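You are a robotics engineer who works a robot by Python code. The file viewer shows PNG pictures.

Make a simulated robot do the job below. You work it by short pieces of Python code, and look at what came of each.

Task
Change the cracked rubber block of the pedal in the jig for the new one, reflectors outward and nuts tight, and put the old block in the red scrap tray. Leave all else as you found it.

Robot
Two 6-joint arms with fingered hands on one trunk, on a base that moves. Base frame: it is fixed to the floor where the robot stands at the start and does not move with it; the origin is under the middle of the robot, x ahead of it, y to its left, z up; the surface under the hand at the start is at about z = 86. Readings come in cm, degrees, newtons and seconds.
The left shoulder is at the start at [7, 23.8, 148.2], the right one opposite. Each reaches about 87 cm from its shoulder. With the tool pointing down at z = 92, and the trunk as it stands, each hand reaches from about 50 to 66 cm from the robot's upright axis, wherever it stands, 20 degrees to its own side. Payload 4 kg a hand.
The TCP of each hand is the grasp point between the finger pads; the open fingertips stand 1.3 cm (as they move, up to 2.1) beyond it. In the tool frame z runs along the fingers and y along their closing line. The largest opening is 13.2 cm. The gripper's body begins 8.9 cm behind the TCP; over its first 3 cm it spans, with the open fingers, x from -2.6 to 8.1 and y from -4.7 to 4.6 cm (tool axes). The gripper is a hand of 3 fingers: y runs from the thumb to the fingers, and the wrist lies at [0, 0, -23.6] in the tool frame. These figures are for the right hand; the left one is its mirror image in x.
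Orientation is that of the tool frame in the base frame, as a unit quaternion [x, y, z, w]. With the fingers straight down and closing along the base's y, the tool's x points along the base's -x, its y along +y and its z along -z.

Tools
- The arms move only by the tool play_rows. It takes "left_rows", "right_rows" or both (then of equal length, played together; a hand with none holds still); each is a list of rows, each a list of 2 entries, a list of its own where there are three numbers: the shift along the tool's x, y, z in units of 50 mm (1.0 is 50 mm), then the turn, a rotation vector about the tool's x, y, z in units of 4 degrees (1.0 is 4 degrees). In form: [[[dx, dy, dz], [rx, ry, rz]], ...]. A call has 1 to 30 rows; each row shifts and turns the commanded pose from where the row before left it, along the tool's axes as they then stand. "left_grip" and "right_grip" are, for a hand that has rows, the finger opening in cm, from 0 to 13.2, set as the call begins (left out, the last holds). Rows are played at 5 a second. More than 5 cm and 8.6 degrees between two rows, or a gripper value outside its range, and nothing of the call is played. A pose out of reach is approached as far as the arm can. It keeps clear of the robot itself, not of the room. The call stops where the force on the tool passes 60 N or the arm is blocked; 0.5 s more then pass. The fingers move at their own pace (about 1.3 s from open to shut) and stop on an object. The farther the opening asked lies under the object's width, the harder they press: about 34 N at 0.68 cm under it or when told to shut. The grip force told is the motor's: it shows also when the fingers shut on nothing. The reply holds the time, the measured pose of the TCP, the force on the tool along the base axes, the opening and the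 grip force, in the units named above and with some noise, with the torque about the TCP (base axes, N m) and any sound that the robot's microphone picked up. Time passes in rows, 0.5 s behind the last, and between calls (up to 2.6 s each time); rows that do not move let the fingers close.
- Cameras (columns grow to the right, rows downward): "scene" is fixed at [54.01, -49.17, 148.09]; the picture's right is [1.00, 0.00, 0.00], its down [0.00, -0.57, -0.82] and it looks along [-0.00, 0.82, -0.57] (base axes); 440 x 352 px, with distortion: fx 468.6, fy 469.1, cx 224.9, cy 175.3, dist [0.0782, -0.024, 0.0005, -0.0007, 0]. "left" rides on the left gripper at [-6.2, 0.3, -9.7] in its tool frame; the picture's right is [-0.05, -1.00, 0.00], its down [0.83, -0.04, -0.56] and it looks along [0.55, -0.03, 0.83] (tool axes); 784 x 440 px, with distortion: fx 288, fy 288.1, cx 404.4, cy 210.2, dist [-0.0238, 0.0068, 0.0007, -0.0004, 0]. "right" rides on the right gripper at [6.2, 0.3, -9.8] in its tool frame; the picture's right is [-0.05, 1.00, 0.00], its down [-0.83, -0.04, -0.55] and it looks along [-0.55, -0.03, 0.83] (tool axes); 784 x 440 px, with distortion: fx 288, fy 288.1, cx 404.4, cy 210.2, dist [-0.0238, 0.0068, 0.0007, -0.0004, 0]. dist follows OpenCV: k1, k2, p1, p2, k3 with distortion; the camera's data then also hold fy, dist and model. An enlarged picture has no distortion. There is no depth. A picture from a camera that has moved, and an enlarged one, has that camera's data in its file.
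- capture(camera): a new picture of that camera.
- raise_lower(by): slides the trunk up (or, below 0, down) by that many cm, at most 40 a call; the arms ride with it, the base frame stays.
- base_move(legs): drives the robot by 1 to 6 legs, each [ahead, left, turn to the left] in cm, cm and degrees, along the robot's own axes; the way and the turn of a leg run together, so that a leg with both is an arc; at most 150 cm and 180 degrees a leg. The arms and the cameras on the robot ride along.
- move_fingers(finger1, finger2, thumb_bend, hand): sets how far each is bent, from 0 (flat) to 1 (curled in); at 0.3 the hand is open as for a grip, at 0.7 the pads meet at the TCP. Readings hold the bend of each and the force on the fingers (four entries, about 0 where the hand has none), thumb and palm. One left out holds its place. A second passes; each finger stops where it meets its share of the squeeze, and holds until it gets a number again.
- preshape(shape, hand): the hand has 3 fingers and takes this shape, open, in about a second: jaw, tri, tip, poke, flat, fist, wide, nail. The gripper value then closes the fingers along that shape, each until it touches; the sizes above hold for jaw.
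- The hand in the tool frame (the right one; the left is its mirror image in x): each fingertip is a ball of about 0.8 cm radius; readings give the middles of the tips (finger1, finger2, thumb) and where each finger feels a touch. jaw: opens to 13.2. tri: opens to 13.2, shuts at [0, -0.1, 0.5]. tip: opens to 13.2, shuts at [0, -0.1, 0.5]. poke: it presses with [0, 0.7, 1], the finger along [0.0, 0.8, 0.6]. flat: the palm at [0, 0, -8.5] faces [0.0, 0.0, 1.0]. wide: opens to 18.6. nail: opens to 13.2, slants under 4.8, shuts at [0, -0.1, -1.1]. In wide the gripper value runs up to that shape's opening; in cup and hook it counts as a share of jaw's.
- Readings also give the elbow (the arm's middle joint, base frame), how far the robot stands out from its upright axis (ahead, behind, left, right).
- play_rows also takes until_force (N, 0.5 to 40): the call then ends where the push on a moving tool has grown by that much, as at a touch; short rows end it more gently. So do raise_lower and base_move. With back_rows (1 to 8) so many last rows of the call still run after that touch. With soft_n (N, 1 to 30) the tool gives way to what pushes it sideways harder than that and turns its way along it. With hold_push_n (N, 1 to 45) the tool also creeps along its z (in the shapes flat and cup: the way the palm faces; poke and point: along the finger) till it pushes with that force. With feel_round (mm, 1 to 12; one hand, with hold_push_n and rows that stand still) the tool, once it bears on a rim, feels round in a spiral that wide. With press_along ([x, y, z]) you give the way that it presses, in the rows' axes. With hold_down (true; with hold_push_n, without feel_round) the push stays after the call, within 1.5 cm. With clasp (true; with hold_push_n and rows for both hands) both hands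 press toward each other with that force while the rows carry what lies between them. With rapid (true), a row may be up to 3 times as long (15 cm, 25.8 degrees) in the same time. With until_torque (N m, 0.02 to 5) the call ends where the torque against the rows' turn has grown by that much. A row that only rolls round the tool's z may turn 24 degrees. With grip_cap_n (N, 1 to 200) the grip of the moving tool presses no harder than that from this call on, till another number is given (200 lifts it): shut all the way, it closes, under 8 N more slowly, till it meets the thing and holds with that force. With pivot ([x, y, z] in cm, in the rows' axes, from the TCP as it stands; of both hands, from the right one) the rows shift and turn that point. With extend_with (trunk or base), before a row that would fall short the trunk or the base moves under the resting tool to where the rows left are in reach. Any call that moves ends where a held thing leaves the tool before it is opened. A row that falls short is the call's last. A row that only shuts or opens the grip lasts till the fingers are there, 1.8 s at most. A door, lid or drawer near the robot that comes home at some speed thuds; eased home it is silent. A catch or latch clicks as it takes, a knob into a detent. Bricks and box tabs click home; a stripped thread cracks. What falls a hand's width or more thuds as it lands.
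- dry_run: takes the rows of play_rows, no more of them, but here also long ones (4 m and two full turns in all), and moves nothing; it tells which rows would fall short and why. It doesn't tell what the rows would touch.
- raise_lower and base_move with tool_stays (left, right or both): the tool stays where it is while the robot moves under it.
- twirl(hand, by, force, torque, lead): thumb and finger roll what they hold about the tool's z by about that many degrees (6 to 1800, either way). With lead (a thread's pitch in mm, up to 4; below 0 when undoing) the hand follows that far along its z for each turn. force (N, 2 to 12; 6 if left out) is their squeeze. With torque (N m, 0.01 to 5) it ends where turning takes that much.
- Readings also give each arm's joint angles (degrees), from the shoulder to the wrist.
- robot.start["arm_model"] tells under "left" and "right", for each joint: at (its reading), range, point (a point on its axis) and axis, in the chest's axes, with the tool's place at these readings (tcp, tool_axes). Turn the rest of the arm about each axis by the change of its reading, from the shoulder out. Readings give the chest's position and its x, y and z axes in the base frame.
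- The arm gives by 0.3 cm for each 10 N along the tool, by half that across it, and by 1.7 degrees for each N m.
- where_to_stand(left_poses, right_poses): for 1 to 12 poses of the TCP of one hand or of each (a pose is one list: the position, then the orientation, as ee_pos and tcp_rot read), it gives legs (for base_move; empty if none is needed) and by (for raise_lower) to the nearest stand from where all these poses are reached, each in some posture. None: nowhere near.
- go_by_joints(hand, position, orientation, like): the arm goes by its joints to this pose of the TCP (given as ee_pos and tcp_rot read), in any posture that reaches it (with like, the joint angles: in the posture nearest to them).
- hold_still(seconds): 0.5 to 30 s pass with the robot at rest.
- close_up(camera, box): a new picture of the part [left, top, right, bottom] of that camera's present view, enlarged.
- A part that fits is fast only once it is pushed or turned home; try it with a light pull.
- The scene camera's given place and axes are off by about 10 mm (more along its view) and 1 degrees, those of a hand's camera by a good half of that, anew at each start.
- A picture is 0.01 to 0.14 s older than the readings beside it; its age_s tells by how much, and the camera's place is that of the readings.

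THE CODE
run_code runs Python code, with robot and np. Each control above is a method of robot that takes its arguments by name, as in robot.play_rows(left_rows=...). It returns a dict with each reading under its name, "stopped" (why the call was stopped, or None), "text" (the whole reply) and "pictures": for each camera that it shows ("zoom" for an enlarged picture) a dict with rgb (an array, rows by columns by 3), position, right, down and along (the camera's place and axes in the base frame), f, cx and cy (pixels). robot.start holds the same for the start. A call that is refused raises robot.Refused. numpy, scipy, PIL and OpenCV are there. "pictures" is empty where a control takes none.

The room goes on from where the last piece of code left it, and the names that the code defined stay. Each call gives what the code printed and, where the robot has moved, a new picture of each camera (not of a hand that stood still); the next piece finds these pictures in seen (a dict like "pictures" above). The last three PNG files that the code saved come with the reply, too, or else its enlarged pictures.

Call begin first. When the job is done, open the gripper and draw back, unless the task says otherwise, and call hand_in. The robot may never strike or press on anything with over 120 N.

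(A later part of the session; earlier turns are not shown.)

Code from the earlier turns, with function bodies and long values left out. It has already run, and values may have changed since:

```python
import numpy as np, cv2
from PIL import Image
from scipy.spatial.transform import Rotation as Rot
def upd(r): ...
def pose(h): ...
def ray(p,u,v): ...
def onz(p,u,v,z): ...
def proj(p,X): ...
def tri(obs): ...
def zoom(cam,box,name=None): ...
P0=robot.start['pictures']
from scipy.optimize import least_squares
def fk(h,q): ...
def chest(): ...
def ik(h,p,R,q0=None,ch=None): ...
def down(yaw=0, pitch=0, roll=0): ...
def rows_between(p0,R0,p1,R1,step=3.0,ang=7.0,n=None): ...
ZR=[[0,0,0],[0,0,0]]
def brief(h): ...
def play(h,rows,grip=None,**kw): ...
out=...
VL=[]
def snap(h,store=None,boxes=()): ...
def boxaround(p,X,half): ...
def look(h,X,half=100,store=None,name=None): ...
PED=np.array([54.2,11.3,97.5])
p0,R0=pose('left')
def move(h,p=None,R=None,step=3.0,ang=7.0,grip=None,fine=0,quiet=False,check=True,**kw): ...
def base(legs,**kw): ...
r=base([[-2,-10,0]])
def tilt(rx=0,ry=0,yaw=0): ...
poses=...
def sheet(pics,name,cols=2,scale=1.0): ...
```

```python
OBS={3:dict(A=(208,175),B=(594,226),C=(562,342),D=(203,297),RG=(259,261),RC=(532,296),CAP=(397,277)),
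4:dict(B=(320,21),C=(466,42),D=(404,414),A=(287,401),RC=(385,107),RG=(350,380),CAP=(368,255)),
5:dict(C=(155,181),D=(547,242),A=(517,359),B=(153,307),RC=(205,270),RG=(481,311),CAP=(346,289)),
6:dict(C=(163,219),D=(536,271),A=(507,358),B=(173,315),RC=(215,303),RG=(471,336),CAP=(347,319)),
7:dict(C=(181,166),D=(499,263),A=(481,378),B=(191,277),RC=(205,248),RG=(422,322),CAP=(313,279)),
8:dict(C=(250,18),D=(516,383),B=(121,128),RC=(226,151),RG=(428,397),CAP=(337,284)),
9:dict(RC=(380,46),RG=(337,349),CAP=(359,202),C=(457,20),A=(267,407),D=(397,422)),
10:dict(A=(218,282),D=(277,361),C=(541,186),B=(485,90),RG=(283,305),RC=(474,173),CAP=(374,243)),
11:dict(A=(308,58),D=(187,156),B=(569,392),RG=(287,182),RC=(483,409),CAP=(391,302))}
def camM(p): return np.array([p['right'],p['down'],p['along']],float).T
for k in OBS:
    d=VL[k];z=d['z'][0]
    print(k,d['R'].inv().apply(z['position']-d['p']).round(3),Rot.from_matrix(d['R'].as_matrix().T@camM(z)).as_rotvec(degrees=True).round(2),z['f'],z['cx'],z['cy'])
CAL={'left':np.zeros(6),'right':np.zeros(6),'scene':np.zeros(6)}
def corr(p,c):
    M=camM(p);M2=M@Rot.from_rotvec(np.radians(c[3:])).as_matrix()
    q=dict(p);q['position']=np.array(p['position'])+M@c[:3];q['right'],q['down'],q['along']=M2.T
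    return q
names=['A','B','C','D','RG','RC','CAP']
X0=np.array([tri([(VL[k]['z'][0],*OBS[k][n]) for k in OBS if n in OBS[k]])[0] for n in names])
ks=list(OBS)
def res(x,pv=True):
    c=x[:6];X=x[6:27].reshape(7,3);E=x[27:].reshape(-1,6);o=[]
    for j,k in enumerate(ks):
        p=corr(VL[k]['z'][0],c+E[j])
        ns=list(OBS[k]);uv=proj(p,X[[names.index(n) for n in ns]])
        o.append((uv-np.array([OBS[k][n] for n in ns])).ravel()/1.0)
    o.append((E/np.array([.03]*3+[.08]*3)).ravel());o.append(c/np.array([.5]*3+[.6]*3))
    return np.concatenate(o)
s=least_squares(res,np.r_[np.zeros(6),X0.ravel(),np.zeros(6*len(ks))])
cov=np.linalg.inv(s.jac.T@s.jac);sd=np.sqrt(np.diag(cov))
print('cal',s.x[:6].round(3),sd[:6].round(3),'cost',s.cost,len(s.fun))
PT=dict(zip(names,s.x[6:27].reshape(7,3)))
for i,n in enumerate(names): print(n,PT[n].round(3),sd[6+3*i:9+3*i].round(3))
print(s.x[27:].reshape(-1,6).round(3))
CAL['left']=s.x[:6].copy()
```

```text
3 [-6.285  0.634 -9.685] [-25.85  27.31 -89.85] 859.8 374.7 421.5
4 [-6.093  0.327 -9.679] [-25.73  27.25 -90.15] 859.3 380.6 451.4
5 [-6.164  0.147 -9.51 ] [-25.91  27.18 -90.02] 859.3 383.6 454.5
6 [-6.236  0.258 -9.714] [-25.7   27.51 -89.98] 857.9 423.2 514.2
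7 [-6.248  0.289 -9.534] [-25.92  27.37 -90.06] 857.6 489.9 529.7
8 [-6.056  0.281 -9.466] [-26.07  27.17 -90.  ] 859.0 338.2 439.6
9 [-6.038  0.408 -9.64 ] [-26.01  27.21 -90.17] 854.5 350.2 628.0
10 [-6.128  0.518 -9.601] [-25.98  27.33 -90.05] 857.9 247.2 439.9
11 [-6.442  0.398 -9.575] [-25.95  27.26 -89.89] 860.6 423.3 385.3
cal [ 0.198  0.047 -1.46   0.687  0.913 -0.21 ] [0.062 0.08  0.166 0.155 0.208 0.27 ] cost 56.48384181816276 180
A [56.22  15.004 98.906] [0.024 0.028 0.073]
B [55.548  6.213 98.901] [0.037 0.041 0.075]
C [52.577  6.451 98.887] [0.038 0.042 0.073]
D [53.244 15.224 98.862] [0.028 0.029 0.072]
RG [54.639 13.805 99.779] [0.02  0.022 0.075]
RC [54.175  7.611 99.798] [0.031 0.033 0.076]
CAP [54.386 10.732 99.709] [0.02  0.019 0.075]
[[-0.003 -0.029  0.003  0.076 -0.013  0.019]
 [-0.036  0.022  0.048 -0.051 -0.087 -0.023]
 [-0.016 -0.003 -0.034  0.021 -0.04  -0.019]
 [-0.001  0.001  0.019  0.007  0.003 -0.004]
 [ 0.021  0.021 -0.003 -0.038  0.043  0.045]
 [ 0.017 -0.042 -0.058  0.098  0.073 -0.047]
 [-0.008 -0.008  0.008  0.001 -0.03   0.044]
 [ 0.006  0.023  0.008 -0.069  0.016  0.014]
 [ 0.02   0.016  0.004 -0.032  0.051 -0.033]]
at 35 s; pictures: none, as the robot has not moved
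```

```python
for i in range(6):
    r=upd(robot.hold_still(seconds=0.5))
    c=robot.capture(camera='left')['pictures']['left']
    P,R=pose('left')
    print(r['time_s'],P,r['chest position'],c['position'],R.inv().apply(c['position']-P).round(3))
for k in OBS:
    d=VL[k];print(k,d['pic']['position'],d['z'][0]['position'],d['p'])
tips=R.apply(np.array(r['left_fingertips']))+P
print(proj(c,tips),proj(corr(c,CAL['left']),tips))
def draw(p,pts,col=(255,0,0),img=None,rad=3):
    im=(p['rgb'] if img is None else img).copy()
    for u,v in proj(p,pts): cv2.circle(im,(int(round(u*16)),int(round(v*16))),rad*16,col,1,cv2.LINE_AA,4)
    return im
z=zoom('left',[150,130,330,250]);z2=zoom('left',[480,150,660,270])
o=[]
for zz in (z,z2):
    im=draw(zz,tips);im=draw(corr(zz,CAL['left']),tips,(0,255,0),im);o.append(im)
sheet(o,'a.png')
```

```text
35.4 [ 55.    11.05 103.95] [-1.54, -9.91, 148.06] [ 59.28  15.87 113.53] [-6.441  0.41  -9.575]
35.9 [ 55.    11.05 103.95] [-1.54, -9.91, 148.06] [ 59.28  15.87 113.53] [-6.441  0.41  -9.575]
36.4 [ 55.    11.05 103.96] [-1.54, -9.91, 148.06] [ 59.28  15.87 113.53] [-6.441  0.41  -9.565]
36.9 [ 55.    11.06 103.95] [-1.54, -9.91, 148.06] [ 59.28  15.88 113.53] [-6.441  0.41  -9.575]
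37.4 [ 55.    11.06 103.95] [-1.54, -9.91, 148.06] [ 59.28  15.88 113.53] [-6.441  0.41  -9.575]
37.9 [ 55.    11.06 103.95] [-1.54, -9.91, 148.06] [ 59.28  15.87 113.53] [-6.434  0.403 -9.575]
3 [ 61.4   12.19 116.55] [ 61.4   12.19 116.55] [ 55.1   11.48 106.88]
4 [ 54.81   4.73 116.84] [ 54.81   4.73 116.84] [ 54.53  10.84 107.17]
5 [ 47.85  10.66 116.52] [ 47.85  10.66 116.52] [ 54.01  10.93 107.01]
6 [ 40.23  11.59 114.06] [ 40.23  11.59 114.06] [ 49.99  11.93 107.9 ]
7 [ 46.94  21.84 115.45] [ 46.94  21.84 115.45] [ 53.98  18.32 107.2 ]
8 [ 51.02   6.36 113.52] [ 51.02   6.36 113.52] [ 55.12  10.86 104.07]
9 [ 53.43  18.34 117.31] [ 53.43  18.34 117.31] [ 53.96  19.16 105.97]
10 [ 58.85   8.82 122.18] [ 58.85   8.82 122.18] [ 55.9   12.72 111.88]
11 [ 59.28  15.89 113.53] [ 59.28  15.89 113.53] [ 55.    11.07 103.95]
[[214.14835168 169.62798882]
 [232.69349279 219.83122451]
 [582.83613404 212.26827667]] [[225.85529307 175.74981841]
 [240.49479666 220.78126128]
 [553.95533913 215.00677636]]
at 38 s; pictures: scene, a.png
```

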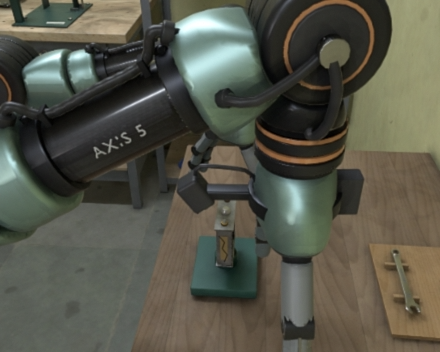

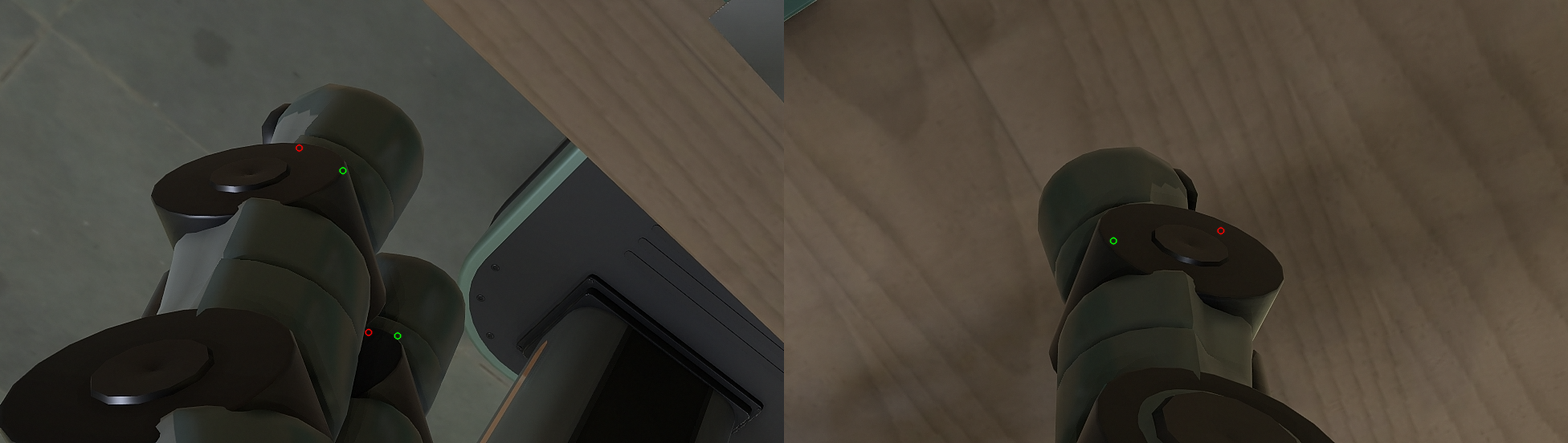

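```python
off=np.mean([VL[k]['R'].inv().apply(VL[k]['z'][0]['position']-VL[k]['p']) for k in OBS],0)
Mrel=Rot.from_matrix(np.array([VL[k]['R'].as_matrix().T@camM(VL[k]['z'][0]) for k in OBS])).mean()
print(off,Mrel.as_matrix().T.round(4))
def viaee(d,z):
    q=dict(z);q['position']=d['p']+d['R'].apply(off);q['right'],q['down'],q['along']=(d['R']*Mrel).as_matrix().T;return q
for mode in (0,1):
  for sp in (0.001,0.03,0.15):
    def res(x):
        c=x[:6];X=x[6:27].reshape(7,3);E=x[27:].reshape(-1,6);o=[]
        for j,k in enumerate(ks):
            z=VL[k]['z'][0]
            p=corr(viaee(VL[k],z) if mode else z,c+E[j])
            ns=list(OBS[k]);uv=proj(p,X[[names.index(n) for n in ns]])
            o.append((uv-np.array([OBS[k][n] for n in ns])).ravel()/1.0)
        o.append((E/np.array([sp]*3+[sp*2]*3)).ravel());o.append(c/np.array([1]*3+[1]*3))
        return np.concatenate(o)
    s=least_squares(res,np.r_[np.zeros(6),X0.ravel(),np.zeros(6*len(ks))])
    print(mode,sp,round(s.cost,1),s.x[:6].round(2),s.x[24:27].round(2))
for k in OBS:
    d=VL[k];print(k,(d['z'][0]['position']-d['R'].apply(off)-d['p']).round(2),d['q'])
```

```text
[-6.18781414  0.36212701 -9.60040461] [[-5.190e-02 -9.987e-01 -1.000e-04]
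 [ 8.306e-01 -4.310e-02 -5.552e-01]
 [ 5.544e-01 -2.890e-02  8.317e-01]]
0 0.001 213.9 [ 0.23 -0.08 -1.77  0.04  0.88 -0.53] [54.38 10.73 99.81]
0 0.03 53.9 [ 0.18  0.09 -1.59  0.68  0.99 -0.33] [54.38 10.73 99.76]
0 0.15 31.9 [ 0.23 -0.03 -1.13  0.87  0.77  0.02] [54.4  10.73 99.51]
1 0.001 236.2 [ 0.23 -0.27 -1.43 -0.01  0.81 -0.36] [54.36 10.56 99.71]
1 0.03 50.1 [ 0.16 -0.15 -1.29  0.46  0.94 -0.03] [54.36 10.56 99.67]
1 0.15 31.7 [ 0.24 -0.15 -1.    0.8   0.65  0.28] [54.36 10.57 99.49]
3 [0.1  0.27 0.08] [31.5, -3.1, 0.0, 79.4, -2.5, -110.8, 90.9]
4 [-0.03  0.09  0.08] [30.4, -4.5, 0.0, 81.4, -4.1, -111.7, 0.2]
5 [ 0.02  0.22 -0.09] [29.2, -4.4, 0.0, 82.9, -4.1, -112.0, -88.3]
6 [-0.09  0.1   0.08] [4.9, -5.3, 0.0, 114.6, -5.0, -94.1, -91.1]
7 [-0.05  0.04 -0.1 ] [25.4, 20.6, 0.0, 80.8, 44.9, -101.5, -86.2]
8 [ 0.04  0.15 -0.13] [29.8, -4.3, 0.0, 76.4, -4.0, -105.9, -44.2]
9 [ 0.05  0.15 -0.03] [25.7, 22.3, 0.0, 76.1, 49.2, -98.7, -0.1]
10 [0.07 0.15 0.01] [28.6, -1.8, 0.0, 92.9, -1.4, -111.3, 44.9]
11 [ 0.15  0.21 -0.03] [30.2, -3.9, 0.0, 75.6, -3.8, -105.9, 136.1]
at 38 s; pictures: none, as the robot has not moved
```

```python
MOUNT={}
sp=0.06
def res(x):
    c=x[:6];X=x[6:27].reshape(7,3);E=x[27:].reshape(-1,6);o=[]
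    for j,k in enumerate(ks):
        p=corr(viaee(VL[k],VL[k]['z'][0]),c+E[j])
        ns=list(OBS[k]);uv=proj(p,X[[names.index(n) for n in ns]])
        o.append((uv-np.array([OBS[k][n] for n in ns])).ravel()/0.8)
    o.append((E/np.array([sp]*3+[.12]*3)).ravel());o.append(c/np.array([1]*3+[1]*3))
    return np.concatenate(o)
s=least_squares(res,np.r_[np.zeros(6),X0.ravel(),np.zeros(6*len(ks))])
c=s.x[:6];PT=dict(zip(names,s.x[6:27].reshape(7,3)))
MOUNT['left']=(off+Mrel.apply(c[:3]),Mrel*Rot.from_rotvec(np.radians(c[3:])))
print(MOUNT['left'][0],{n:PT[n].round(2).tolist() for n in PT})
pr=P0['right'];Rr=Rot.from_quat(robot.start['right_tcp_rot'])
MOUNT['right']=(np.array([6.2,0.3,-9.75]),Rot.from_matrix(Rr.as_matrix().T@camM(pr)))
def cam(d,z=None):
    z=d['pic'] if z is None else (d['z'][z] if isinstance(z,int) else z)
    o,M=MOUNT[d['h']];q=dict(z);q['position']=d['p']+d['R'].apply(o);q['right'],q['down'],q['along']=(d['R']*M).as_matrix().T;return q
def look(h,X,half=100,store=None,name=None):
    d=snap(h,store)
    z=zoom(h,boxaround(cam(d),X,half),name);d['z'].append(z)
    return d
def dry(h,p,R,p0=None):
    a,Ra=pose(h)
    rows=rows_between(a,Ra,p,R,5,8)
    if len(rows)>30: rows=rows_between(a,Ra,p,R,n=30)
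    r=robot.dry_run(**{h+'_rows':rows});print(r['text'].split('\n')[0])
move('left',[54.5,16,108],down(0))
for p,R in [([28,-45,98],down(0,10)),([30,-45,100],down(0,15))]:
    print(ik('right',p,R));dry('right',p,R)
```

```text
[ -6.96828749   0.20940819 -10.62720983] {'A': [56.2, 14.79, 98.85], 'B': [55.47, 6.07, 98.84], 'C': [52.52, 6.33, 98.82], 'D': [53.25, 15.03, 98.81], 'RG': [54.62, 13.61, 99.72], 'RC': [54.12, 7.47, 99.73], 'CAP': [54.35, 10.56, 99.64]}
left p [ 54.8   16.21 107.95] z [ 0.004 -0.    -1.   ] y [0.006 1.    0.   ] F [-0.3, 0.2, -0.1] T [0.0, 0.02, 0.01] w 13.21 g 0.1 q [31.0, 3.2, 0.0, 81.9, 3.0, -112.5, 89.0] stop None
(array([-33.76513232,  43.73724475,   0.        , 125.00379403,
        31.19504151, -74.4721519 , -65.6015317 ]), 3.657074637134902e-14)
right hand would fall short: row 1, 2, 3, 4, 5, 6, 7, 8, 9 (row 1: joint 5 at its end (1 is at the shoulder); short by 4.4 cm and 1.0 degrees; another posture of the arm reaches the last pose; with extend_with the robot looks for a place from which the rows are in reach)
(array([-34.62785723,  48.25337584,   0.        , 127.53832371,
        30.92052869, -70.02169074, -60.97730494]), 3.402447253568739e-14)
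right hand would fall short: row 1, 2, 3, 4, 5, 6, 7, 8 (row 1: joint 5 at its end (1 is at the shoulder); short by 4.7 cm and 2.0 degrees; another posture of the arm reaches the last pose; with extend_with the robot looks for a place from which the rows are in reach)
at 40 s; pictures: scene, left
```

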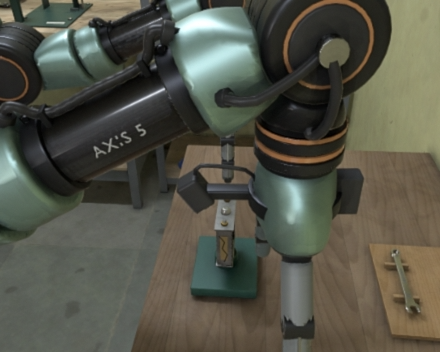

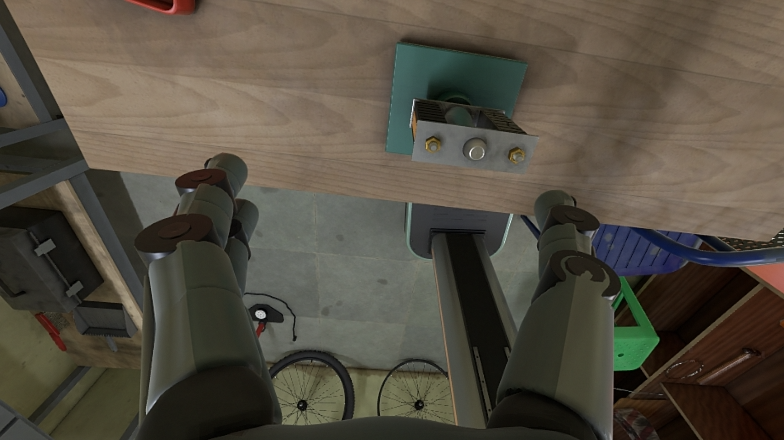

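```python
pl=P0['left']
for nm,uv,zs in [('chair seat corner',(595,262),(45,)),('chair seat corner2',(612,180),(45,)),('chair back',(700,210),(70,85)),('base FL',(400,150),(25,30)),('base BL',(400,240),(25,30)),('base FR',(520,165),(25,30)),('base BR',(505,245),(25,30)),('stool',(612,300),(0,30))]:
    print(nm,[onz(pl,*uv,z).round(0).tolist() for z in zs])
sheet([VL[k]['pic'] for k in (3,4,9,10,7,6)],'a.png')
```

```text
chair seat corner [[-10.0, -44.0, 45.0]]
chair seat corner2 [[20.0, -36.0, 45.0]]
chair back [[27.0, -34.0, 70.0], [36.0, -15.0, 85.0]]
base FL [[17.0, 22.0, 25.0], [19.0, 22.0, 30.0]]
base BL [[-20.0, 21.0, 25.0], [-16.0, 21.0, 30.0]]
base FR [[14.0, -19.0, 25.0], [16.0, -16.0, 30.0]]
base BR [[-21.0, -22.0, 25.0], [-17.0, -20.0, 30.0]]
stool [[-81.0, -111.0, 0.0], [-46.0, -76.0, 30.0]]
at 40 s; pictures: a.png
```

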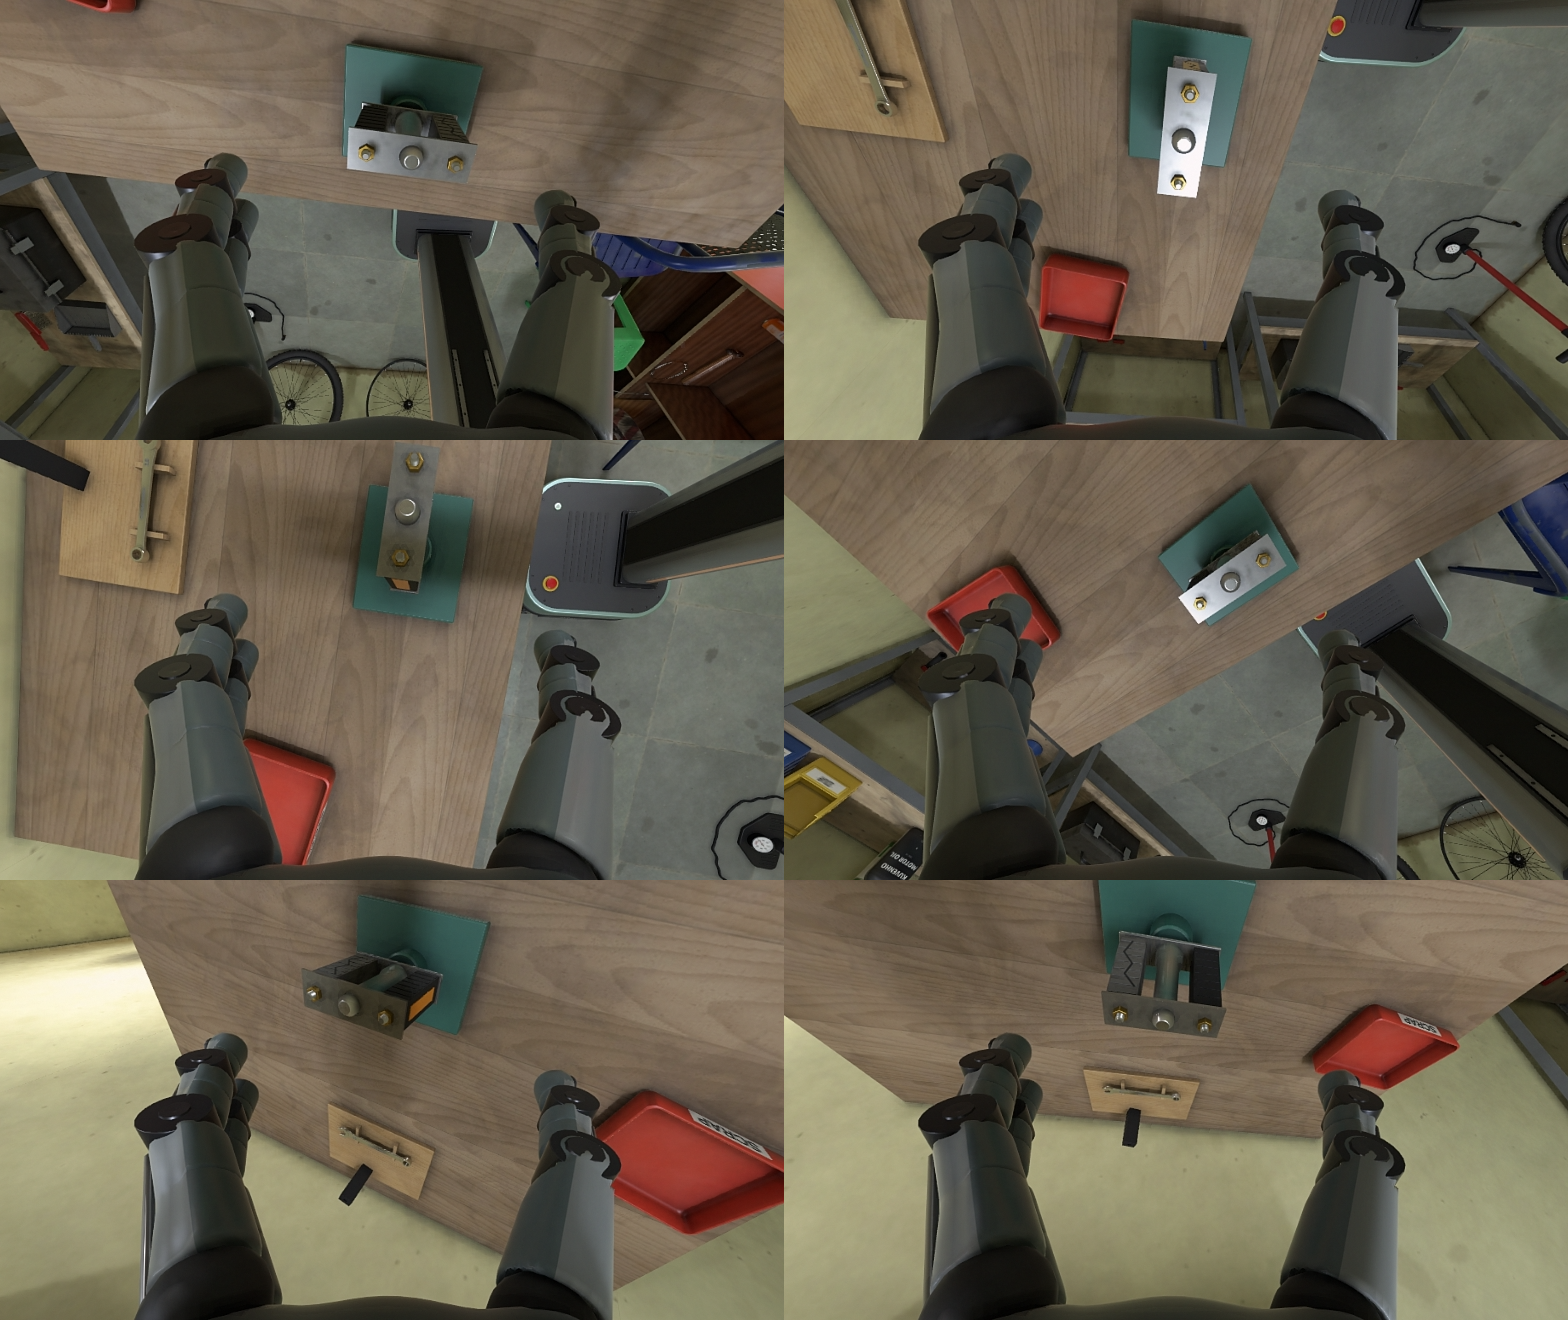

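```python
print(onz(cam(VL[9]),605,28,0),onz(cam(VL[10]),666,127,0))
print('base',[onz(cam(VL[9]),*uv,25).round(0) for uv in [(545,42),(668,45),(527,170),(668,178)]])
move('left',[50,22,104],tilt(0,-20,-179))
for p,R in [([28,24,96],tilt(0,-10,-179)),([24,24,92],tilt(0,-10,-179))]:
    print(ik('left',p,R));dry('left',p,R)
```

```text
[-1.53141702e+01 -4.76104489e+01 -1.42108547e-14] [-14.35153552 -48.21969367   0.        ]
base [array([ 17., -29.,  25.]), array([-20., -30.,  25.]), array([19., 11., 25.]), array([-26.,  10.,  25.])]
left p [ 49.76  21.8  104.25] z [ 0.343  0.003 -0.939] y [ 0.018 -1.     0.003] F [0.1, 0.0, -1.2] T [-0.01, -0.01, 0.0] w 13.21 g 0.1 q [5.4, 17.3, 0.0, 106.2, 16.6, -90.8, -84.3] stop None
(array([-31.59113887,  34.48154395,   0.        , 121.93661486,
        25.83576856, -76.30224932, -71.13106251]), 1.0669685508405619e-13)
every row is in reach
(array([-38.0562285 ,  31.19895958,   0.        , 118.59125328,
        21.97103054, -67.72218155, -73.54321322]), 1.2371745989334669e-11)
every row is in reach
at 46 s; pictures: scene, left
```

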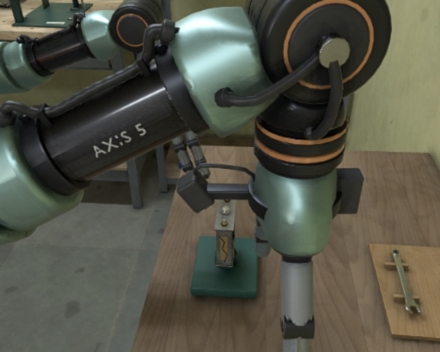

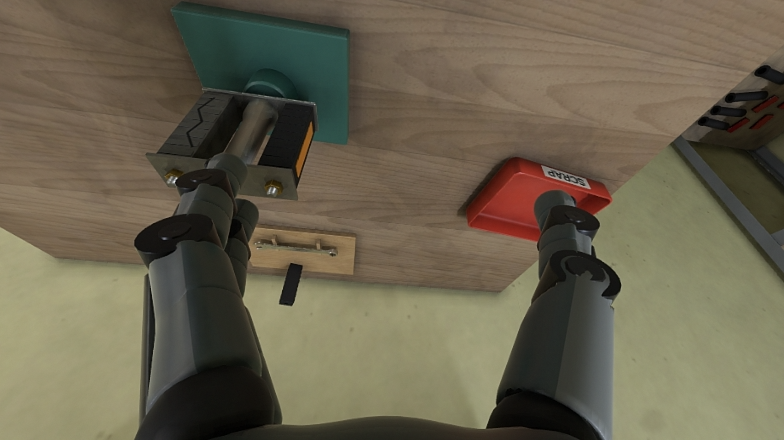

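```python
move('left',[34,23,100],tilt(0,-15,-179))
move('left',[24,24,90],tilt(0,-10,-179))
d=snap('left');Image.fromarray(d['pic']['rgb'][::-1,::-1]).save('a.png');DU=d
```

```text
left p [33.84 22.9  99.98] z [ 0.262 -0.003 -0.965] y [ 0.019 -1.     0.009] F [0.5, 0.0, -0.4] T [0.0, 0.0, 0.02] w 13.21 g 0.1 q [-23.5, 32.3, 0.0, 124.2, 25.0, -81.6, -71.2] stop None
left p [23.93 24.02 89.94] z [ 0.175  0.002 -0.985] y [ 0.02  -1.     0.002] F [0.5, -0.4, 0.9] T [0.0, 0.0, -0.03] w 13.21 g 0.0 q [-37.7, 28.5, 0.0, 115.5, 20.4, -65.4, -75.8] stop None
at 50 s; pictures: scene, left, a.png
```

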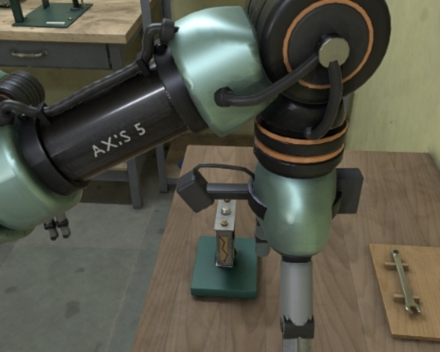

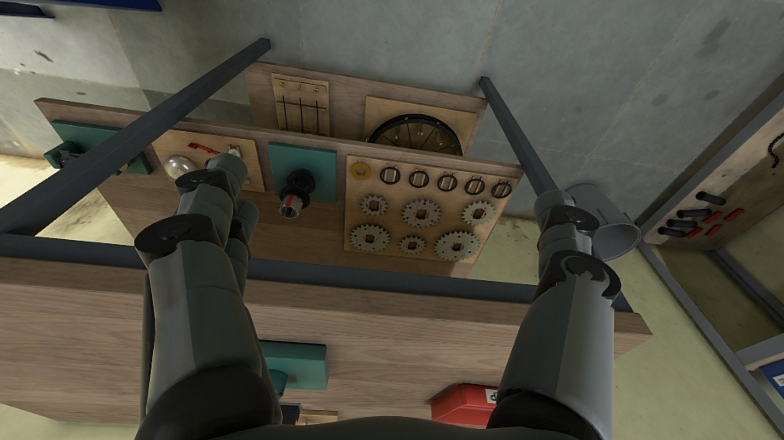

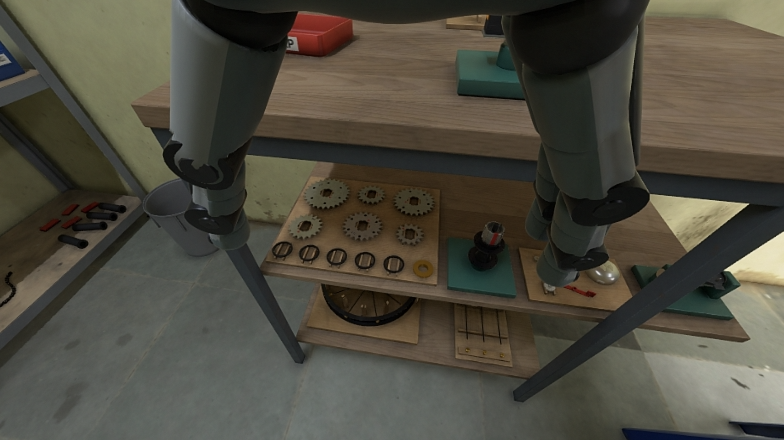

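```python
c=cam(DU)
print('feet',onz(c,265,42,0).round(1),onz(c,483,78,0).round(1))
for z in (10,15,20,25): print('low shelf',z,onz(c,258,62,z).round(1),onz(c,487,99,z).round(1))
for z in (40,45,50,55): print('mid shelf',z,onz(c,35,101,z).round(1),onz(c,522,168,z).round(1))
print('top',onz(c,652,335,86).round(1),onz(c,0,281,86).round(1),onz(c,350,310,86).round(1))
print('chair',onz(c,160,8,0).round(1),onz(c,160,8,45).round(1),onz(c,55,12,0).round(1),onz(c,55,12,45).round(1))
d2=DU
move('left',[24,14,90],tilt(0,-10,-179),check=False)
DU2=snap('left')
print(robot.where_to_stand(left_poses=[[83,5,88.5,0,1,0,0],[83,5,96,0,1,0,0]])['text'])
print(robot.where_to_stand(left_poses=[[90,3,92,0,1,0,0],[90,3,99,0,1,0,0]])['text'])
```

```text
feet [ 40.5 -17.2   0. ] [45.9 52.4  0. ]
low shelf 10 [ 43.4 -16.3  10. ] [48.9 52.4 10. ]
low shelf 15 [ 41.8 -14.1  15. ] [47.  50.8 15. ]
low shelf 20 [ 40.2 -11.8  20. ] [45.1 49.2 20. ]
low shelf 25 [38.6 -9.6 25. ] [43.3 47.6 25. ]
mid shelf 40 [ 45.  -51.8  40. ] [53.9 56.1 40. ]
mid shelf 45 [ 42.5 -45.5  45. ] [50.6 53.4 45. ]
mid shelf 50 [ 40.  -39.1  50. ] [47.3 50.7 50. ]
mid shelf 55 [ 37.5 -32.7  55. ] [44.1 47.9 55. ]
top [44. 53. 86.] [38.2 -8.3 86. ] [40.7 20.6 86. ]
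chair [ 33.7 -45.2   0. ] [ 25.3 -14.   45. ] [ 37. -76.   0.] [ 27.1 -30.8  45. ]
left p [24.18 13.96 90.14] z [ 0.167 -0.001 -0.986] y [ 0.016 -1.     0.003] F [0.1, -0.1, 0.8] T [0.0, 0.01, 0.01] w 13.21 g 0.1 q [-35.1, 0.3, 0.0, 118.2, 0.3, -73.3, -89.1] stop None
legs: [[7.5, 15.0, 0.0], [0.0, 0.0, -60.0]]
by: -20.0
legs: None
by: None
at 52 s; pictures: scene, left
```

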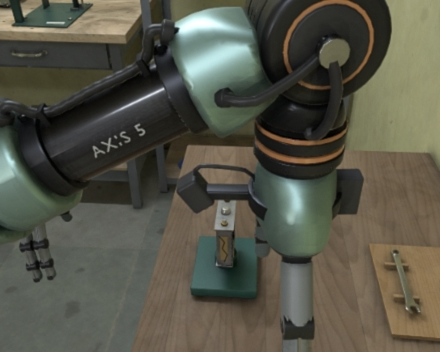

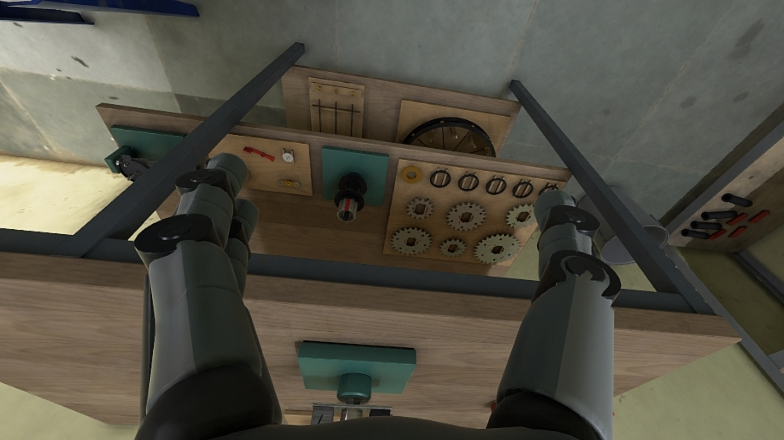

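```python
move('left',[34,22,100],tilt(0,-15,-179))
move('left',[50,22,106],tilt(0,-15,-179))
def side_pose(b,a=45,dist=17,z=101):
    return [54.3-dist*np.cos(np.radians(b)),10.5-dist*np.sin(np.radians(b)),z],down(b,a)
for b in (50,65,80):
  for a in (45,55):
    p,R=side_pose(b,a);q,e=ik('right',p,R);print(b,a,np.round(p,1),q.round(0),round(e,2));dry('right',p,R)
```

```text
left p [33.99 22.28 99.93] z [ 0.26  -0.002 -0.966] y [ 0.015 -1.     0.006] F [0.0, 1.2, 0.7] T [-0.02, -0.02, 0.04] w 13.21 g 0.0 q [-23.0, 30.0, 0.0, 124.4, 23.5, -82.8, -72.6] stop None
left p [ 49.86  21.77 105.97] z [ 0.258 -0.002 -0.966] y [ 0.015 -1.     0.006] F [-0.9, 0.1, 0.3] T [0.01, -0.01, 0.0] w 13.21 g 0.2 q [10.6, 16.8, 0.0, 104.5, 17.1, -99.3, -84.9] stop None
50 45 [ 43.4  -2.5 101. ] [  -8.  -23.    0.   96.   23.  -66. -156.] 5.68
right hand would fall short: row 1, 2, 3, 4, 5, 6, 7, 8, 9 (row 1: the arm would meet the robot's body; short by 1.5 cm and 3.0 degrees; no clear posture reaches the last pose from here; it does with the base 0.0 cm ahead and 20.0 to the left; with extend_with the robot looks for a place from which the rows are in reach)
50 55 [ 43.4  -2.5 101. ] [ -12.  -23.    0.   96.   33.  -58. -165.] 3.78
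right hand would fall short: row 1, 2, 3, 4, 5, 6, 7, 8, 9, 10 (row 1: the arm would meet the robot's body; short by 1.2 cm and 3.0 degrees; no clear posture reaches the last pose from here; it does with the base 14.1 cm ahead and 14.1 to the left; with extend_with the robot looks for a place from which the rows are in reach)
65 45 [ 47.1  -4.9 101. ] [   1.  -23.    0.   92.   19.  -75. -160.] 0.27
right hand would fall short: row 1, 2, 3, 4, 5, 6, 7, 8, 9, 10 (row 1: the arm would meet the robot's body; short by 0.5 cm and 2.0 degrees; no clear posture reaches the last pose from here; it does with the base 0.0 cm ahead and 10.0 to the left; it does with the tool turned by [26.0, 5.0, 15.0] degrees about the base axes; with extend_with the robot looks for a place from which the rows are in reach)
65 55 [ 47.1  -4.9 101. ] [  -1.  -19.    0.   90.   34.  -69. -166.] 0.0
right hand would fall short: row 1, 2, 3, 4, 5, 6, 7, 8, 9, 10, 11 (row 1: the arm would meet the robot's body; short by 0.4 cm and 1.0 degrees; no clear posture reaches the last pose from here; it does with the base 7.1 cm ahead and 7.1 to the left; it does with the tool turned by [7.0, 16.0, 25.0] degrees about the base axes; with extend_with the robot looks for a place from which the rows are in reach)
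80 45 [ 51.3  -6.2 101. ] [  17.  -15.    0.   75.   30.  -82. -169.] 0.0
right hand would fall short: row 2, 3, 4, 5, 6, 7, 8, 9, 10, 11, 12 (row 2: the arm would meet the robot's body; short by 1.3 cm and 5.0 degrees; no clear posture reaches the last pose from here; it does with the base 7.1 cm ahead and 7.1 to the left; it does with the tool turned by [2.0, 10.0, 11.0] degrees about the base axes; with extend_with the robot looks for a place from which the rows are in reach)
80 55 [ 51.3  -6.2 101. ] [  16.  -11.    0.   73.   43.  -78. -172.] 0.82
right hand would fall short: row 2, 3, 4, 5, 6, 7, 8, 9, 10, 11, 12 (row 2: the arm would meet the robot's body; short by 1.3 cm and 5.0 degrees; the last pose is in reach with the trunk moved by -75.0 cm; with extend_with the robot looks for a place from which the rows are in reach)
at 56 s; pictures: scene, left
```

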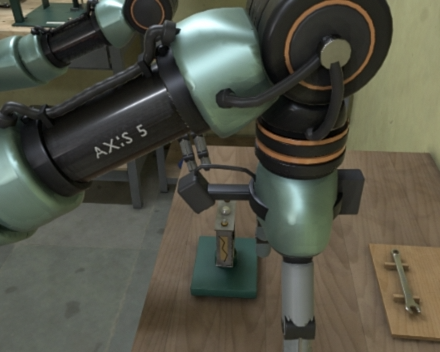

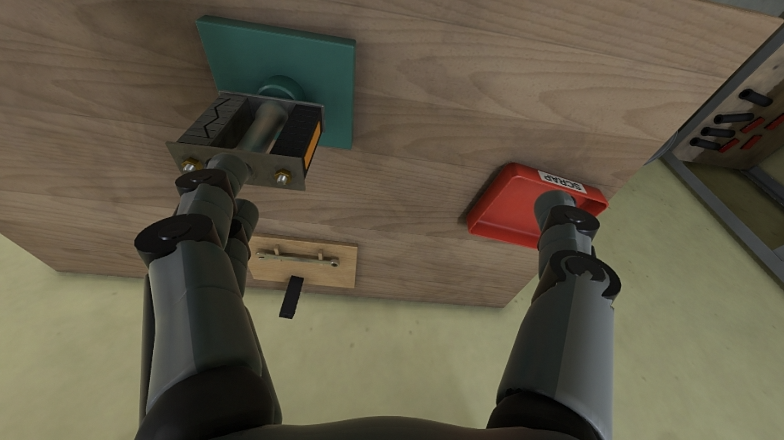

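```python
p,R=[60,-30,118],down(0,50)
print(ik('right',p,R));dry('right',p,R)
move('right',p,R)
p,R=[42,-36,112],down(0,45)
print(ik('right',p,R));dry('right',p,R)
move('right',p,R)
move('left',[54.3,10.5,106],down(-90))
out=[]
for sh,g in (('tip',2.0),('nail',2.0),('jaw',2.0)):
    r=upd(robot.preshape(shape=sh,hand='left'))
    r=play('left',[ZR],grip=g)
    print(sh,r['left_width'],r['left_fingertips'],r['left_bend'])
    out.append(zoom('scene',[186,140,266,230]))
    out.append(zoom('left',[290,110,500,290]))
sheet(out[0::2],'a.png',3);sheet(out[1::2],'b.png',3)
```

```text
(array([ 11.30388623,  -9.34687636,   0.        , 113.28084442,
        -7.61978986, -74.32120026, -93.72681372]), 3.045849591258739e-13)
right hand would fall short: row 3, 4, 5, 6, 7 (row 3: the arm would meet the robot's body; short by 1.1 cm and 7.0 degrees; another posture of the arm reaches the last pose; with extend_with the robot looks for a place from which the rows are in reach)
right p [ 58.8  -24.45 116.26] z [ 0.232  0.    -0.973] y [0. 1. 0.] F [0.3, 0.8, -0.7] T [0.02, 0.0, -0.03] w 13.18 g 0.1 q [34.7, -14.7, 0.0, 88.9, -14.5, -110.1, -89.7] stop None
time_s: 57.4
left_ee_pos: [49.87, 21.8, 105.95]
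left_tcp_rot: [0.991, 0.008, 0.131, 0.002]
left_contact_force: [-1.0, -0.2, 0.6]
left_wrist_torque: [0.03, -0.04, -0.01]
left_width: 13.21
left_grip_force: 0.0
left_shape: jaw
left_bend: [0.3, 0.3, 0.3]
left_finger forces: [0.0, 0.1, 0.1, 0.0, 0.0, 0.0]
left_fingertips: [[-1.26, 7.48, 0.44], [1.18, 7.48, 0.52], [-0.05, -7.48, 0.42]]
left_joint angles: [10.6, 16.8, 0.0, 104.4, 17.0, -99.2, -84.9]
left_elbow: [13.6, 23.38, 118.44]
right_ee_pos: [58.8, -24.45, 116.26]
right_tcp_rot: [0.0, 0.993, 0.0, 0.117]
right_contact_force: [0.3, 0.8, -0.7]
right_wrist_torque: [0.02, 0.0, -0.03]
right_width: 13.18
right_grip_force: 0.1
right_shape: jaw
right_bend: [0.3, 0.3, 0.3]
right_finger forces: [0.0, 0.0, 0.0, 0.0, 0.0, 0.0]
right_fingertips: [[1.14, 7.39, 0.57], [-1.17, 7.44, 0.49], [0.08, -7.47, 0.35]]
right_joint angles: [34.7, -14.7, 0.0, 88.9, -14.5, -110.1, -89.7]
right_elbow: [25.16, -25.27, 124.37]
right hand out of reach, approached as far as the arm can: row 3 (row 3: the arm would meet the robot's body; short by 0.8 cm and 5.0 degrees)
right joints allow a turn about the tool's z of: [260.0, -80.0]
trunk travel left (down, up): [-92.7, 1.3]
robot x, y, heading: [-2.04, -9.71, -0.2]
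stands out: [63.1, 24.8, 40.2, 30.4]
chest position: [-1.57, -9.88, 148.25]
chest axes: [[1.0, 0.0016, -0.0028], [-0.0016, 1.0, -0.0007], [0.0028, 0.0007, 1.0]]
Traceback (most recent call last):
  File "code18", line 4, in <module>
    move('right',p,R)
    ~~~~^^^^^^^^^^^^^
  File "code7", line 13, in move
    print(r['text']); raise RuntimeError('fell short')
                      ^^^^^^^^^^^^^^^^^^^^^^^^^^^^^^^^
RuntimeError: fell short
at 57 s; pictures: scene, right
```

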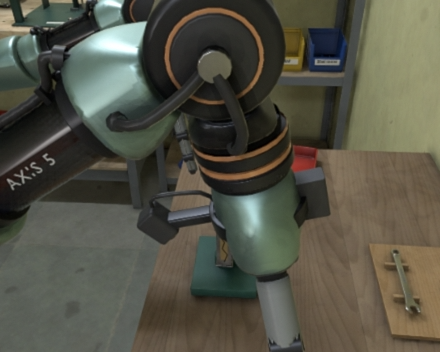

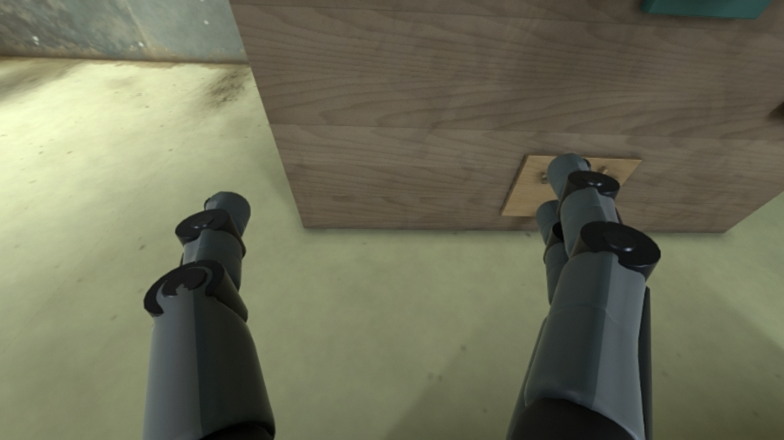

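```python
def dry(h,p,R):
    a,Ra=pose(h)
    rows=rows_between(a,Ra,p,R,5,8)
    if len(rows)>30: rows=rows_between(a,Ra,p,R,n=30)
    r=robot.dry_run(**{h+'_rows':rows});t=r['text'].split('\n')[0]
    ok='every row is in reach' in t
    if not ok: print(t)
    return ok
def go(h,p,R,**kw):
    if not dry(h,p,R): raise RuntimeError('dry run failed')
    return move(h,p,R,**kw)
go('right',[58,-35,115],down(0,15))
go('right',[55,-36,113],down(0,45))
go('right',[42,-36,108],down(0,45))
go('left',[54.3,10.5,106],down(-90))
out=[]
for sh,g in (('tip',2.0),('nail',2.0),('jaw',2.0)):
    r=upd(robot.preshape(shape=sh,hand='left'))
    r=play('left',[ZR],grip=g)
    print(sh,r['left_width'],r['left_fingertips'],r['left_bend'])
    out.append(zoom('scene',[186,140,266,230]))
    out.append(zoom('left',[290,110,500,290]))
sheet(out[0::2],'a.png',3);sheet(out[1::2],'b.png',3)
```

```text
right p [ 58.19 -35.13 114.75] z [ 0.26   0.    -0.966] y [-0.002  1.    -0.   ] F [-0.8, -0.6, 0.2] T [0.02, 0.0, -0.01] w 13.18 g 0.1 q [30.8, 2.7, 0.0, 94.1, 2.8, -109.6, -89.9] stop None
right p [ 55.01 -35.97 113.15] z [ 0.707 -0.003 -0.707] y [-0.     1.    -0.004] F [-0.1, 0.5, -0.1] T [-0.01, -0.02, 0.0] w 13.18 g 0.0 q [2.3, 6.7, 0.0, 118.4, 4.9, -75.3, -86.8] stop None
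right p [ 42.21 -36.09 107.91] z [ 0.707  0.004 -0.707] y [-0.002  1.     0.004] F [0.2, 0.0, 0.4] T [0.03, 0.03, 0.01] w 13.18 g 0.1 q [-25.0, 10.8, 0.0, 132.5, 4.3, -62.1, -81.6] stop None
left p [ 54.39  10.48 106.01] z [ 0.003  0.003 -1.   ] y [1.    0.006 0.003] F [0.8, -0.1, 0.1] T [-0.01, -0.01, -0.01] w 13.21 g 0.1 q [29.7, -4.9, 0.0, 80.3, -4.7, -109.7, 1.0] stop None
tip 1.78 [[-1.2, 1.23, 0.3], [1.18, 1.2, 0.31], [0.03, -1.31, 0.17]] [0.68, 0.68, 0.65]
nail 1.81 [[-1.19, 1.66, -1.12], [1.24, 1.67, -1.03], [0.0, -1.76, -1.18]] [0.7, 0.7, 0.53]
jaw 1.7 [[-1.24, 1.28, 0.41], [1.15, 1.29, 0.33], [0.06, -1.36, 0.21]] [0.68, 0.68, 0.65]
at 76 s; pictures: scene, right, left, a.png
```

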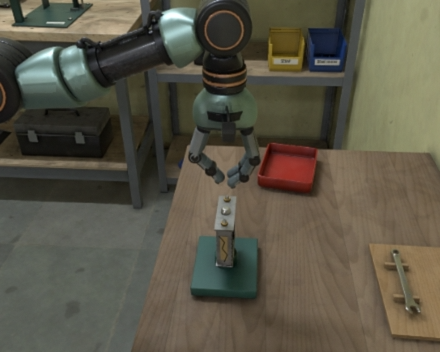

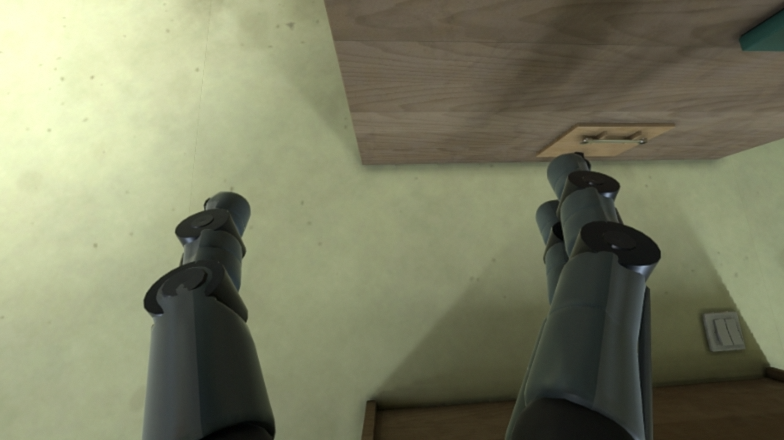

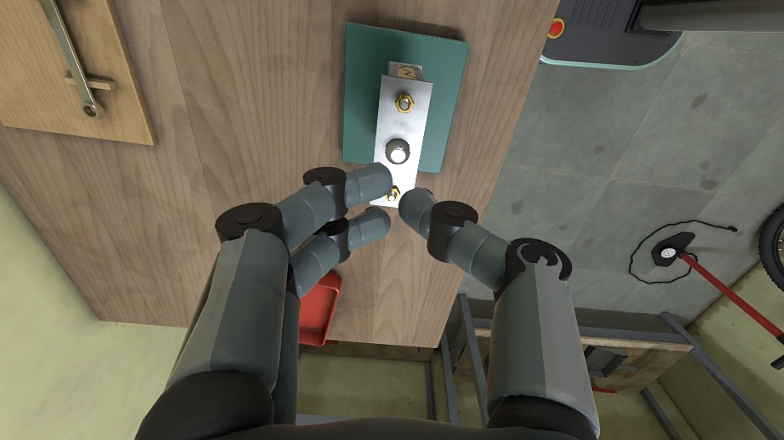

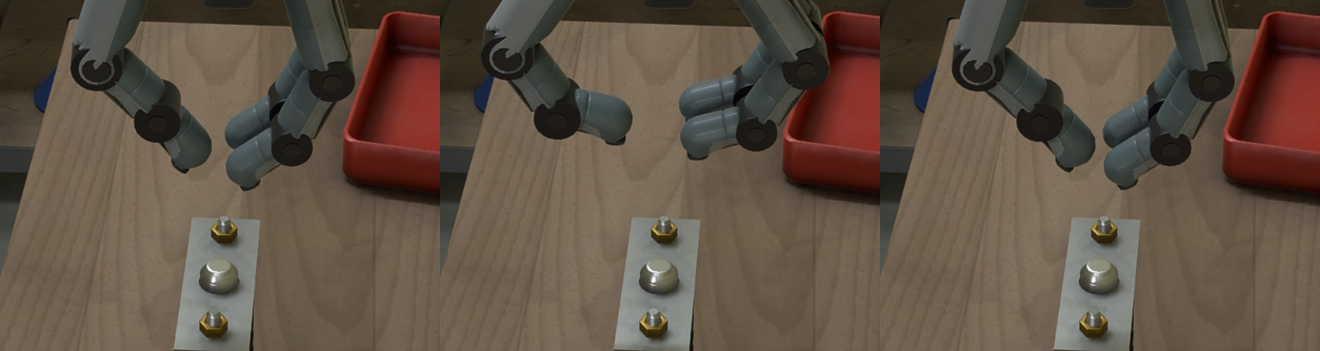

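```python
SZ0=zoom('scene',[196,190,256,238],'a.png')
SZ1=zoom('scene',[180,190,280,305],'b.png')
print(proj(SZ0,np.array([PT[n] for n in names])).round(1))
r=play('left',[ZR],grip=6.0);print(r['left_fingertips'],r['left_width'])
YP=-4.7
go('left',[54.1,7.6,103],down(-90+YP))
r=move('left',[54.1,7.6,98.6],down(-90+YP),until_force=4);print(r['left_fingertips'],r['left_width'])
```

```text
[[314.3  60.7]
 [288.9 309.8]
 [151.3 302.1]
 [188.7  55.6]
 [247.6  61.9]
 [225.8 235.5]
 [236.1 147.9]]
[[-1.16, 3.73, 0.5], [1.24, 3.71, 0.49], [0.03, -3.85, 0.34]] 5.93
left p [ 54.15   7.61 102.88] z [-0.003  0.003 -1.   ] y [ 0.996 -0.085 -0.003] F [0.6, -0.3, -1.0] T [0.0, -0.02, 0.03] w 5.94 g 0.1 q [28.3, -8.5, 0.0, 76.2, -7.9, -104.5, -2.9] stop None
left p [54.24  7.73 98.61] z [-0.004  0.002 -1.   ] y [ 0.997 -0.083 -0.004] F [0.2, -0.5, 0.0] T [-0.01, -0.02, 0.02] w 5.94 g 0.0 q [27.6, -7.8, 0.0, 69.7, -6.9, -97.4, -2.0] stop None
[[-1.25, 3.79, 0.5], [1.21, 3.75, 0.52], [0.03, -3.85, 0.34]] 5.94
at 80 s; pictures: scene, left, a.png, b.png
```

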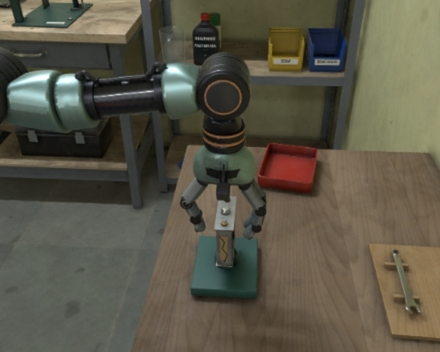

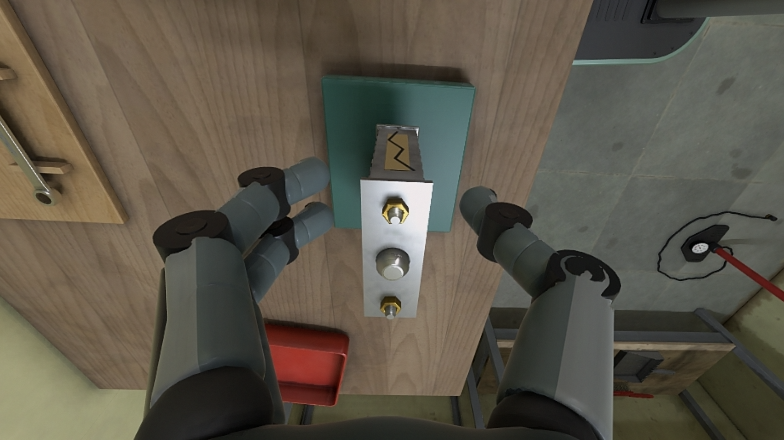

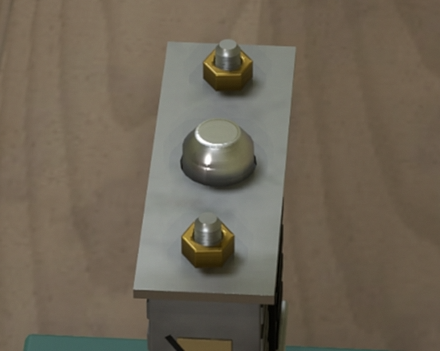

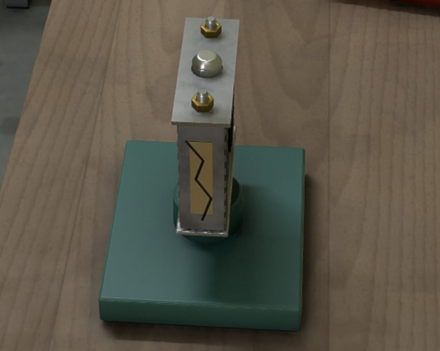

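```python
def rel(h,dw,n=1,R=None):
    p0,R0=pose(h)
    return rows_between(p0,R0,p0+np.array(dw,float),R or R0,n=n)
r=play('left',rel('left',[2.2,-0.18,0],n=14),until_force=6);brief('left');print(r['left_finger forces'],r['left_fingertips'])
z=zoom('scene',[196,190,256,238])
r=play('left',rel('left',[-1.8,0.15,0],n=2));brief('left')
z2=zoom('scene',[196,190,256,238])
sheet([SZ0,z,z2],'a.png',3)
```

```text
left p [56.13  7.53 98.63] z [-0.004 -0.001 -1.   ] y [ 0.997 -0.083 -0.004] F [-2.5, 0.2, 0.3] T [-0.01, 0.01, -0.01] w 6.21 g 0.1 q [32.2, -7.4, 0.0, 62.3, -6.2, -94.8, -1.3] stop None
[0.1, 0.0, 0.0, 0.0, 2.9, 0.0] [[-1.25, 3.79, 0.5], [1.21, 3.75, 0.52], [0.04, -4.2, 0.42]]
left p [54.35  7.84 98.7 ] z [-0.001 -0.001 -1.   ] y [ 0.997 -0.083 -0.001] F [0.7, 0.3, 0.0] T [0.01, 0.04, 0.05] w 5.95 g 0.1 q [28.1, -7.6, 0.0, 69.0, -6.7, -97.3, -2.0] stop None
at 85 s; pictures: scene, a.png
```

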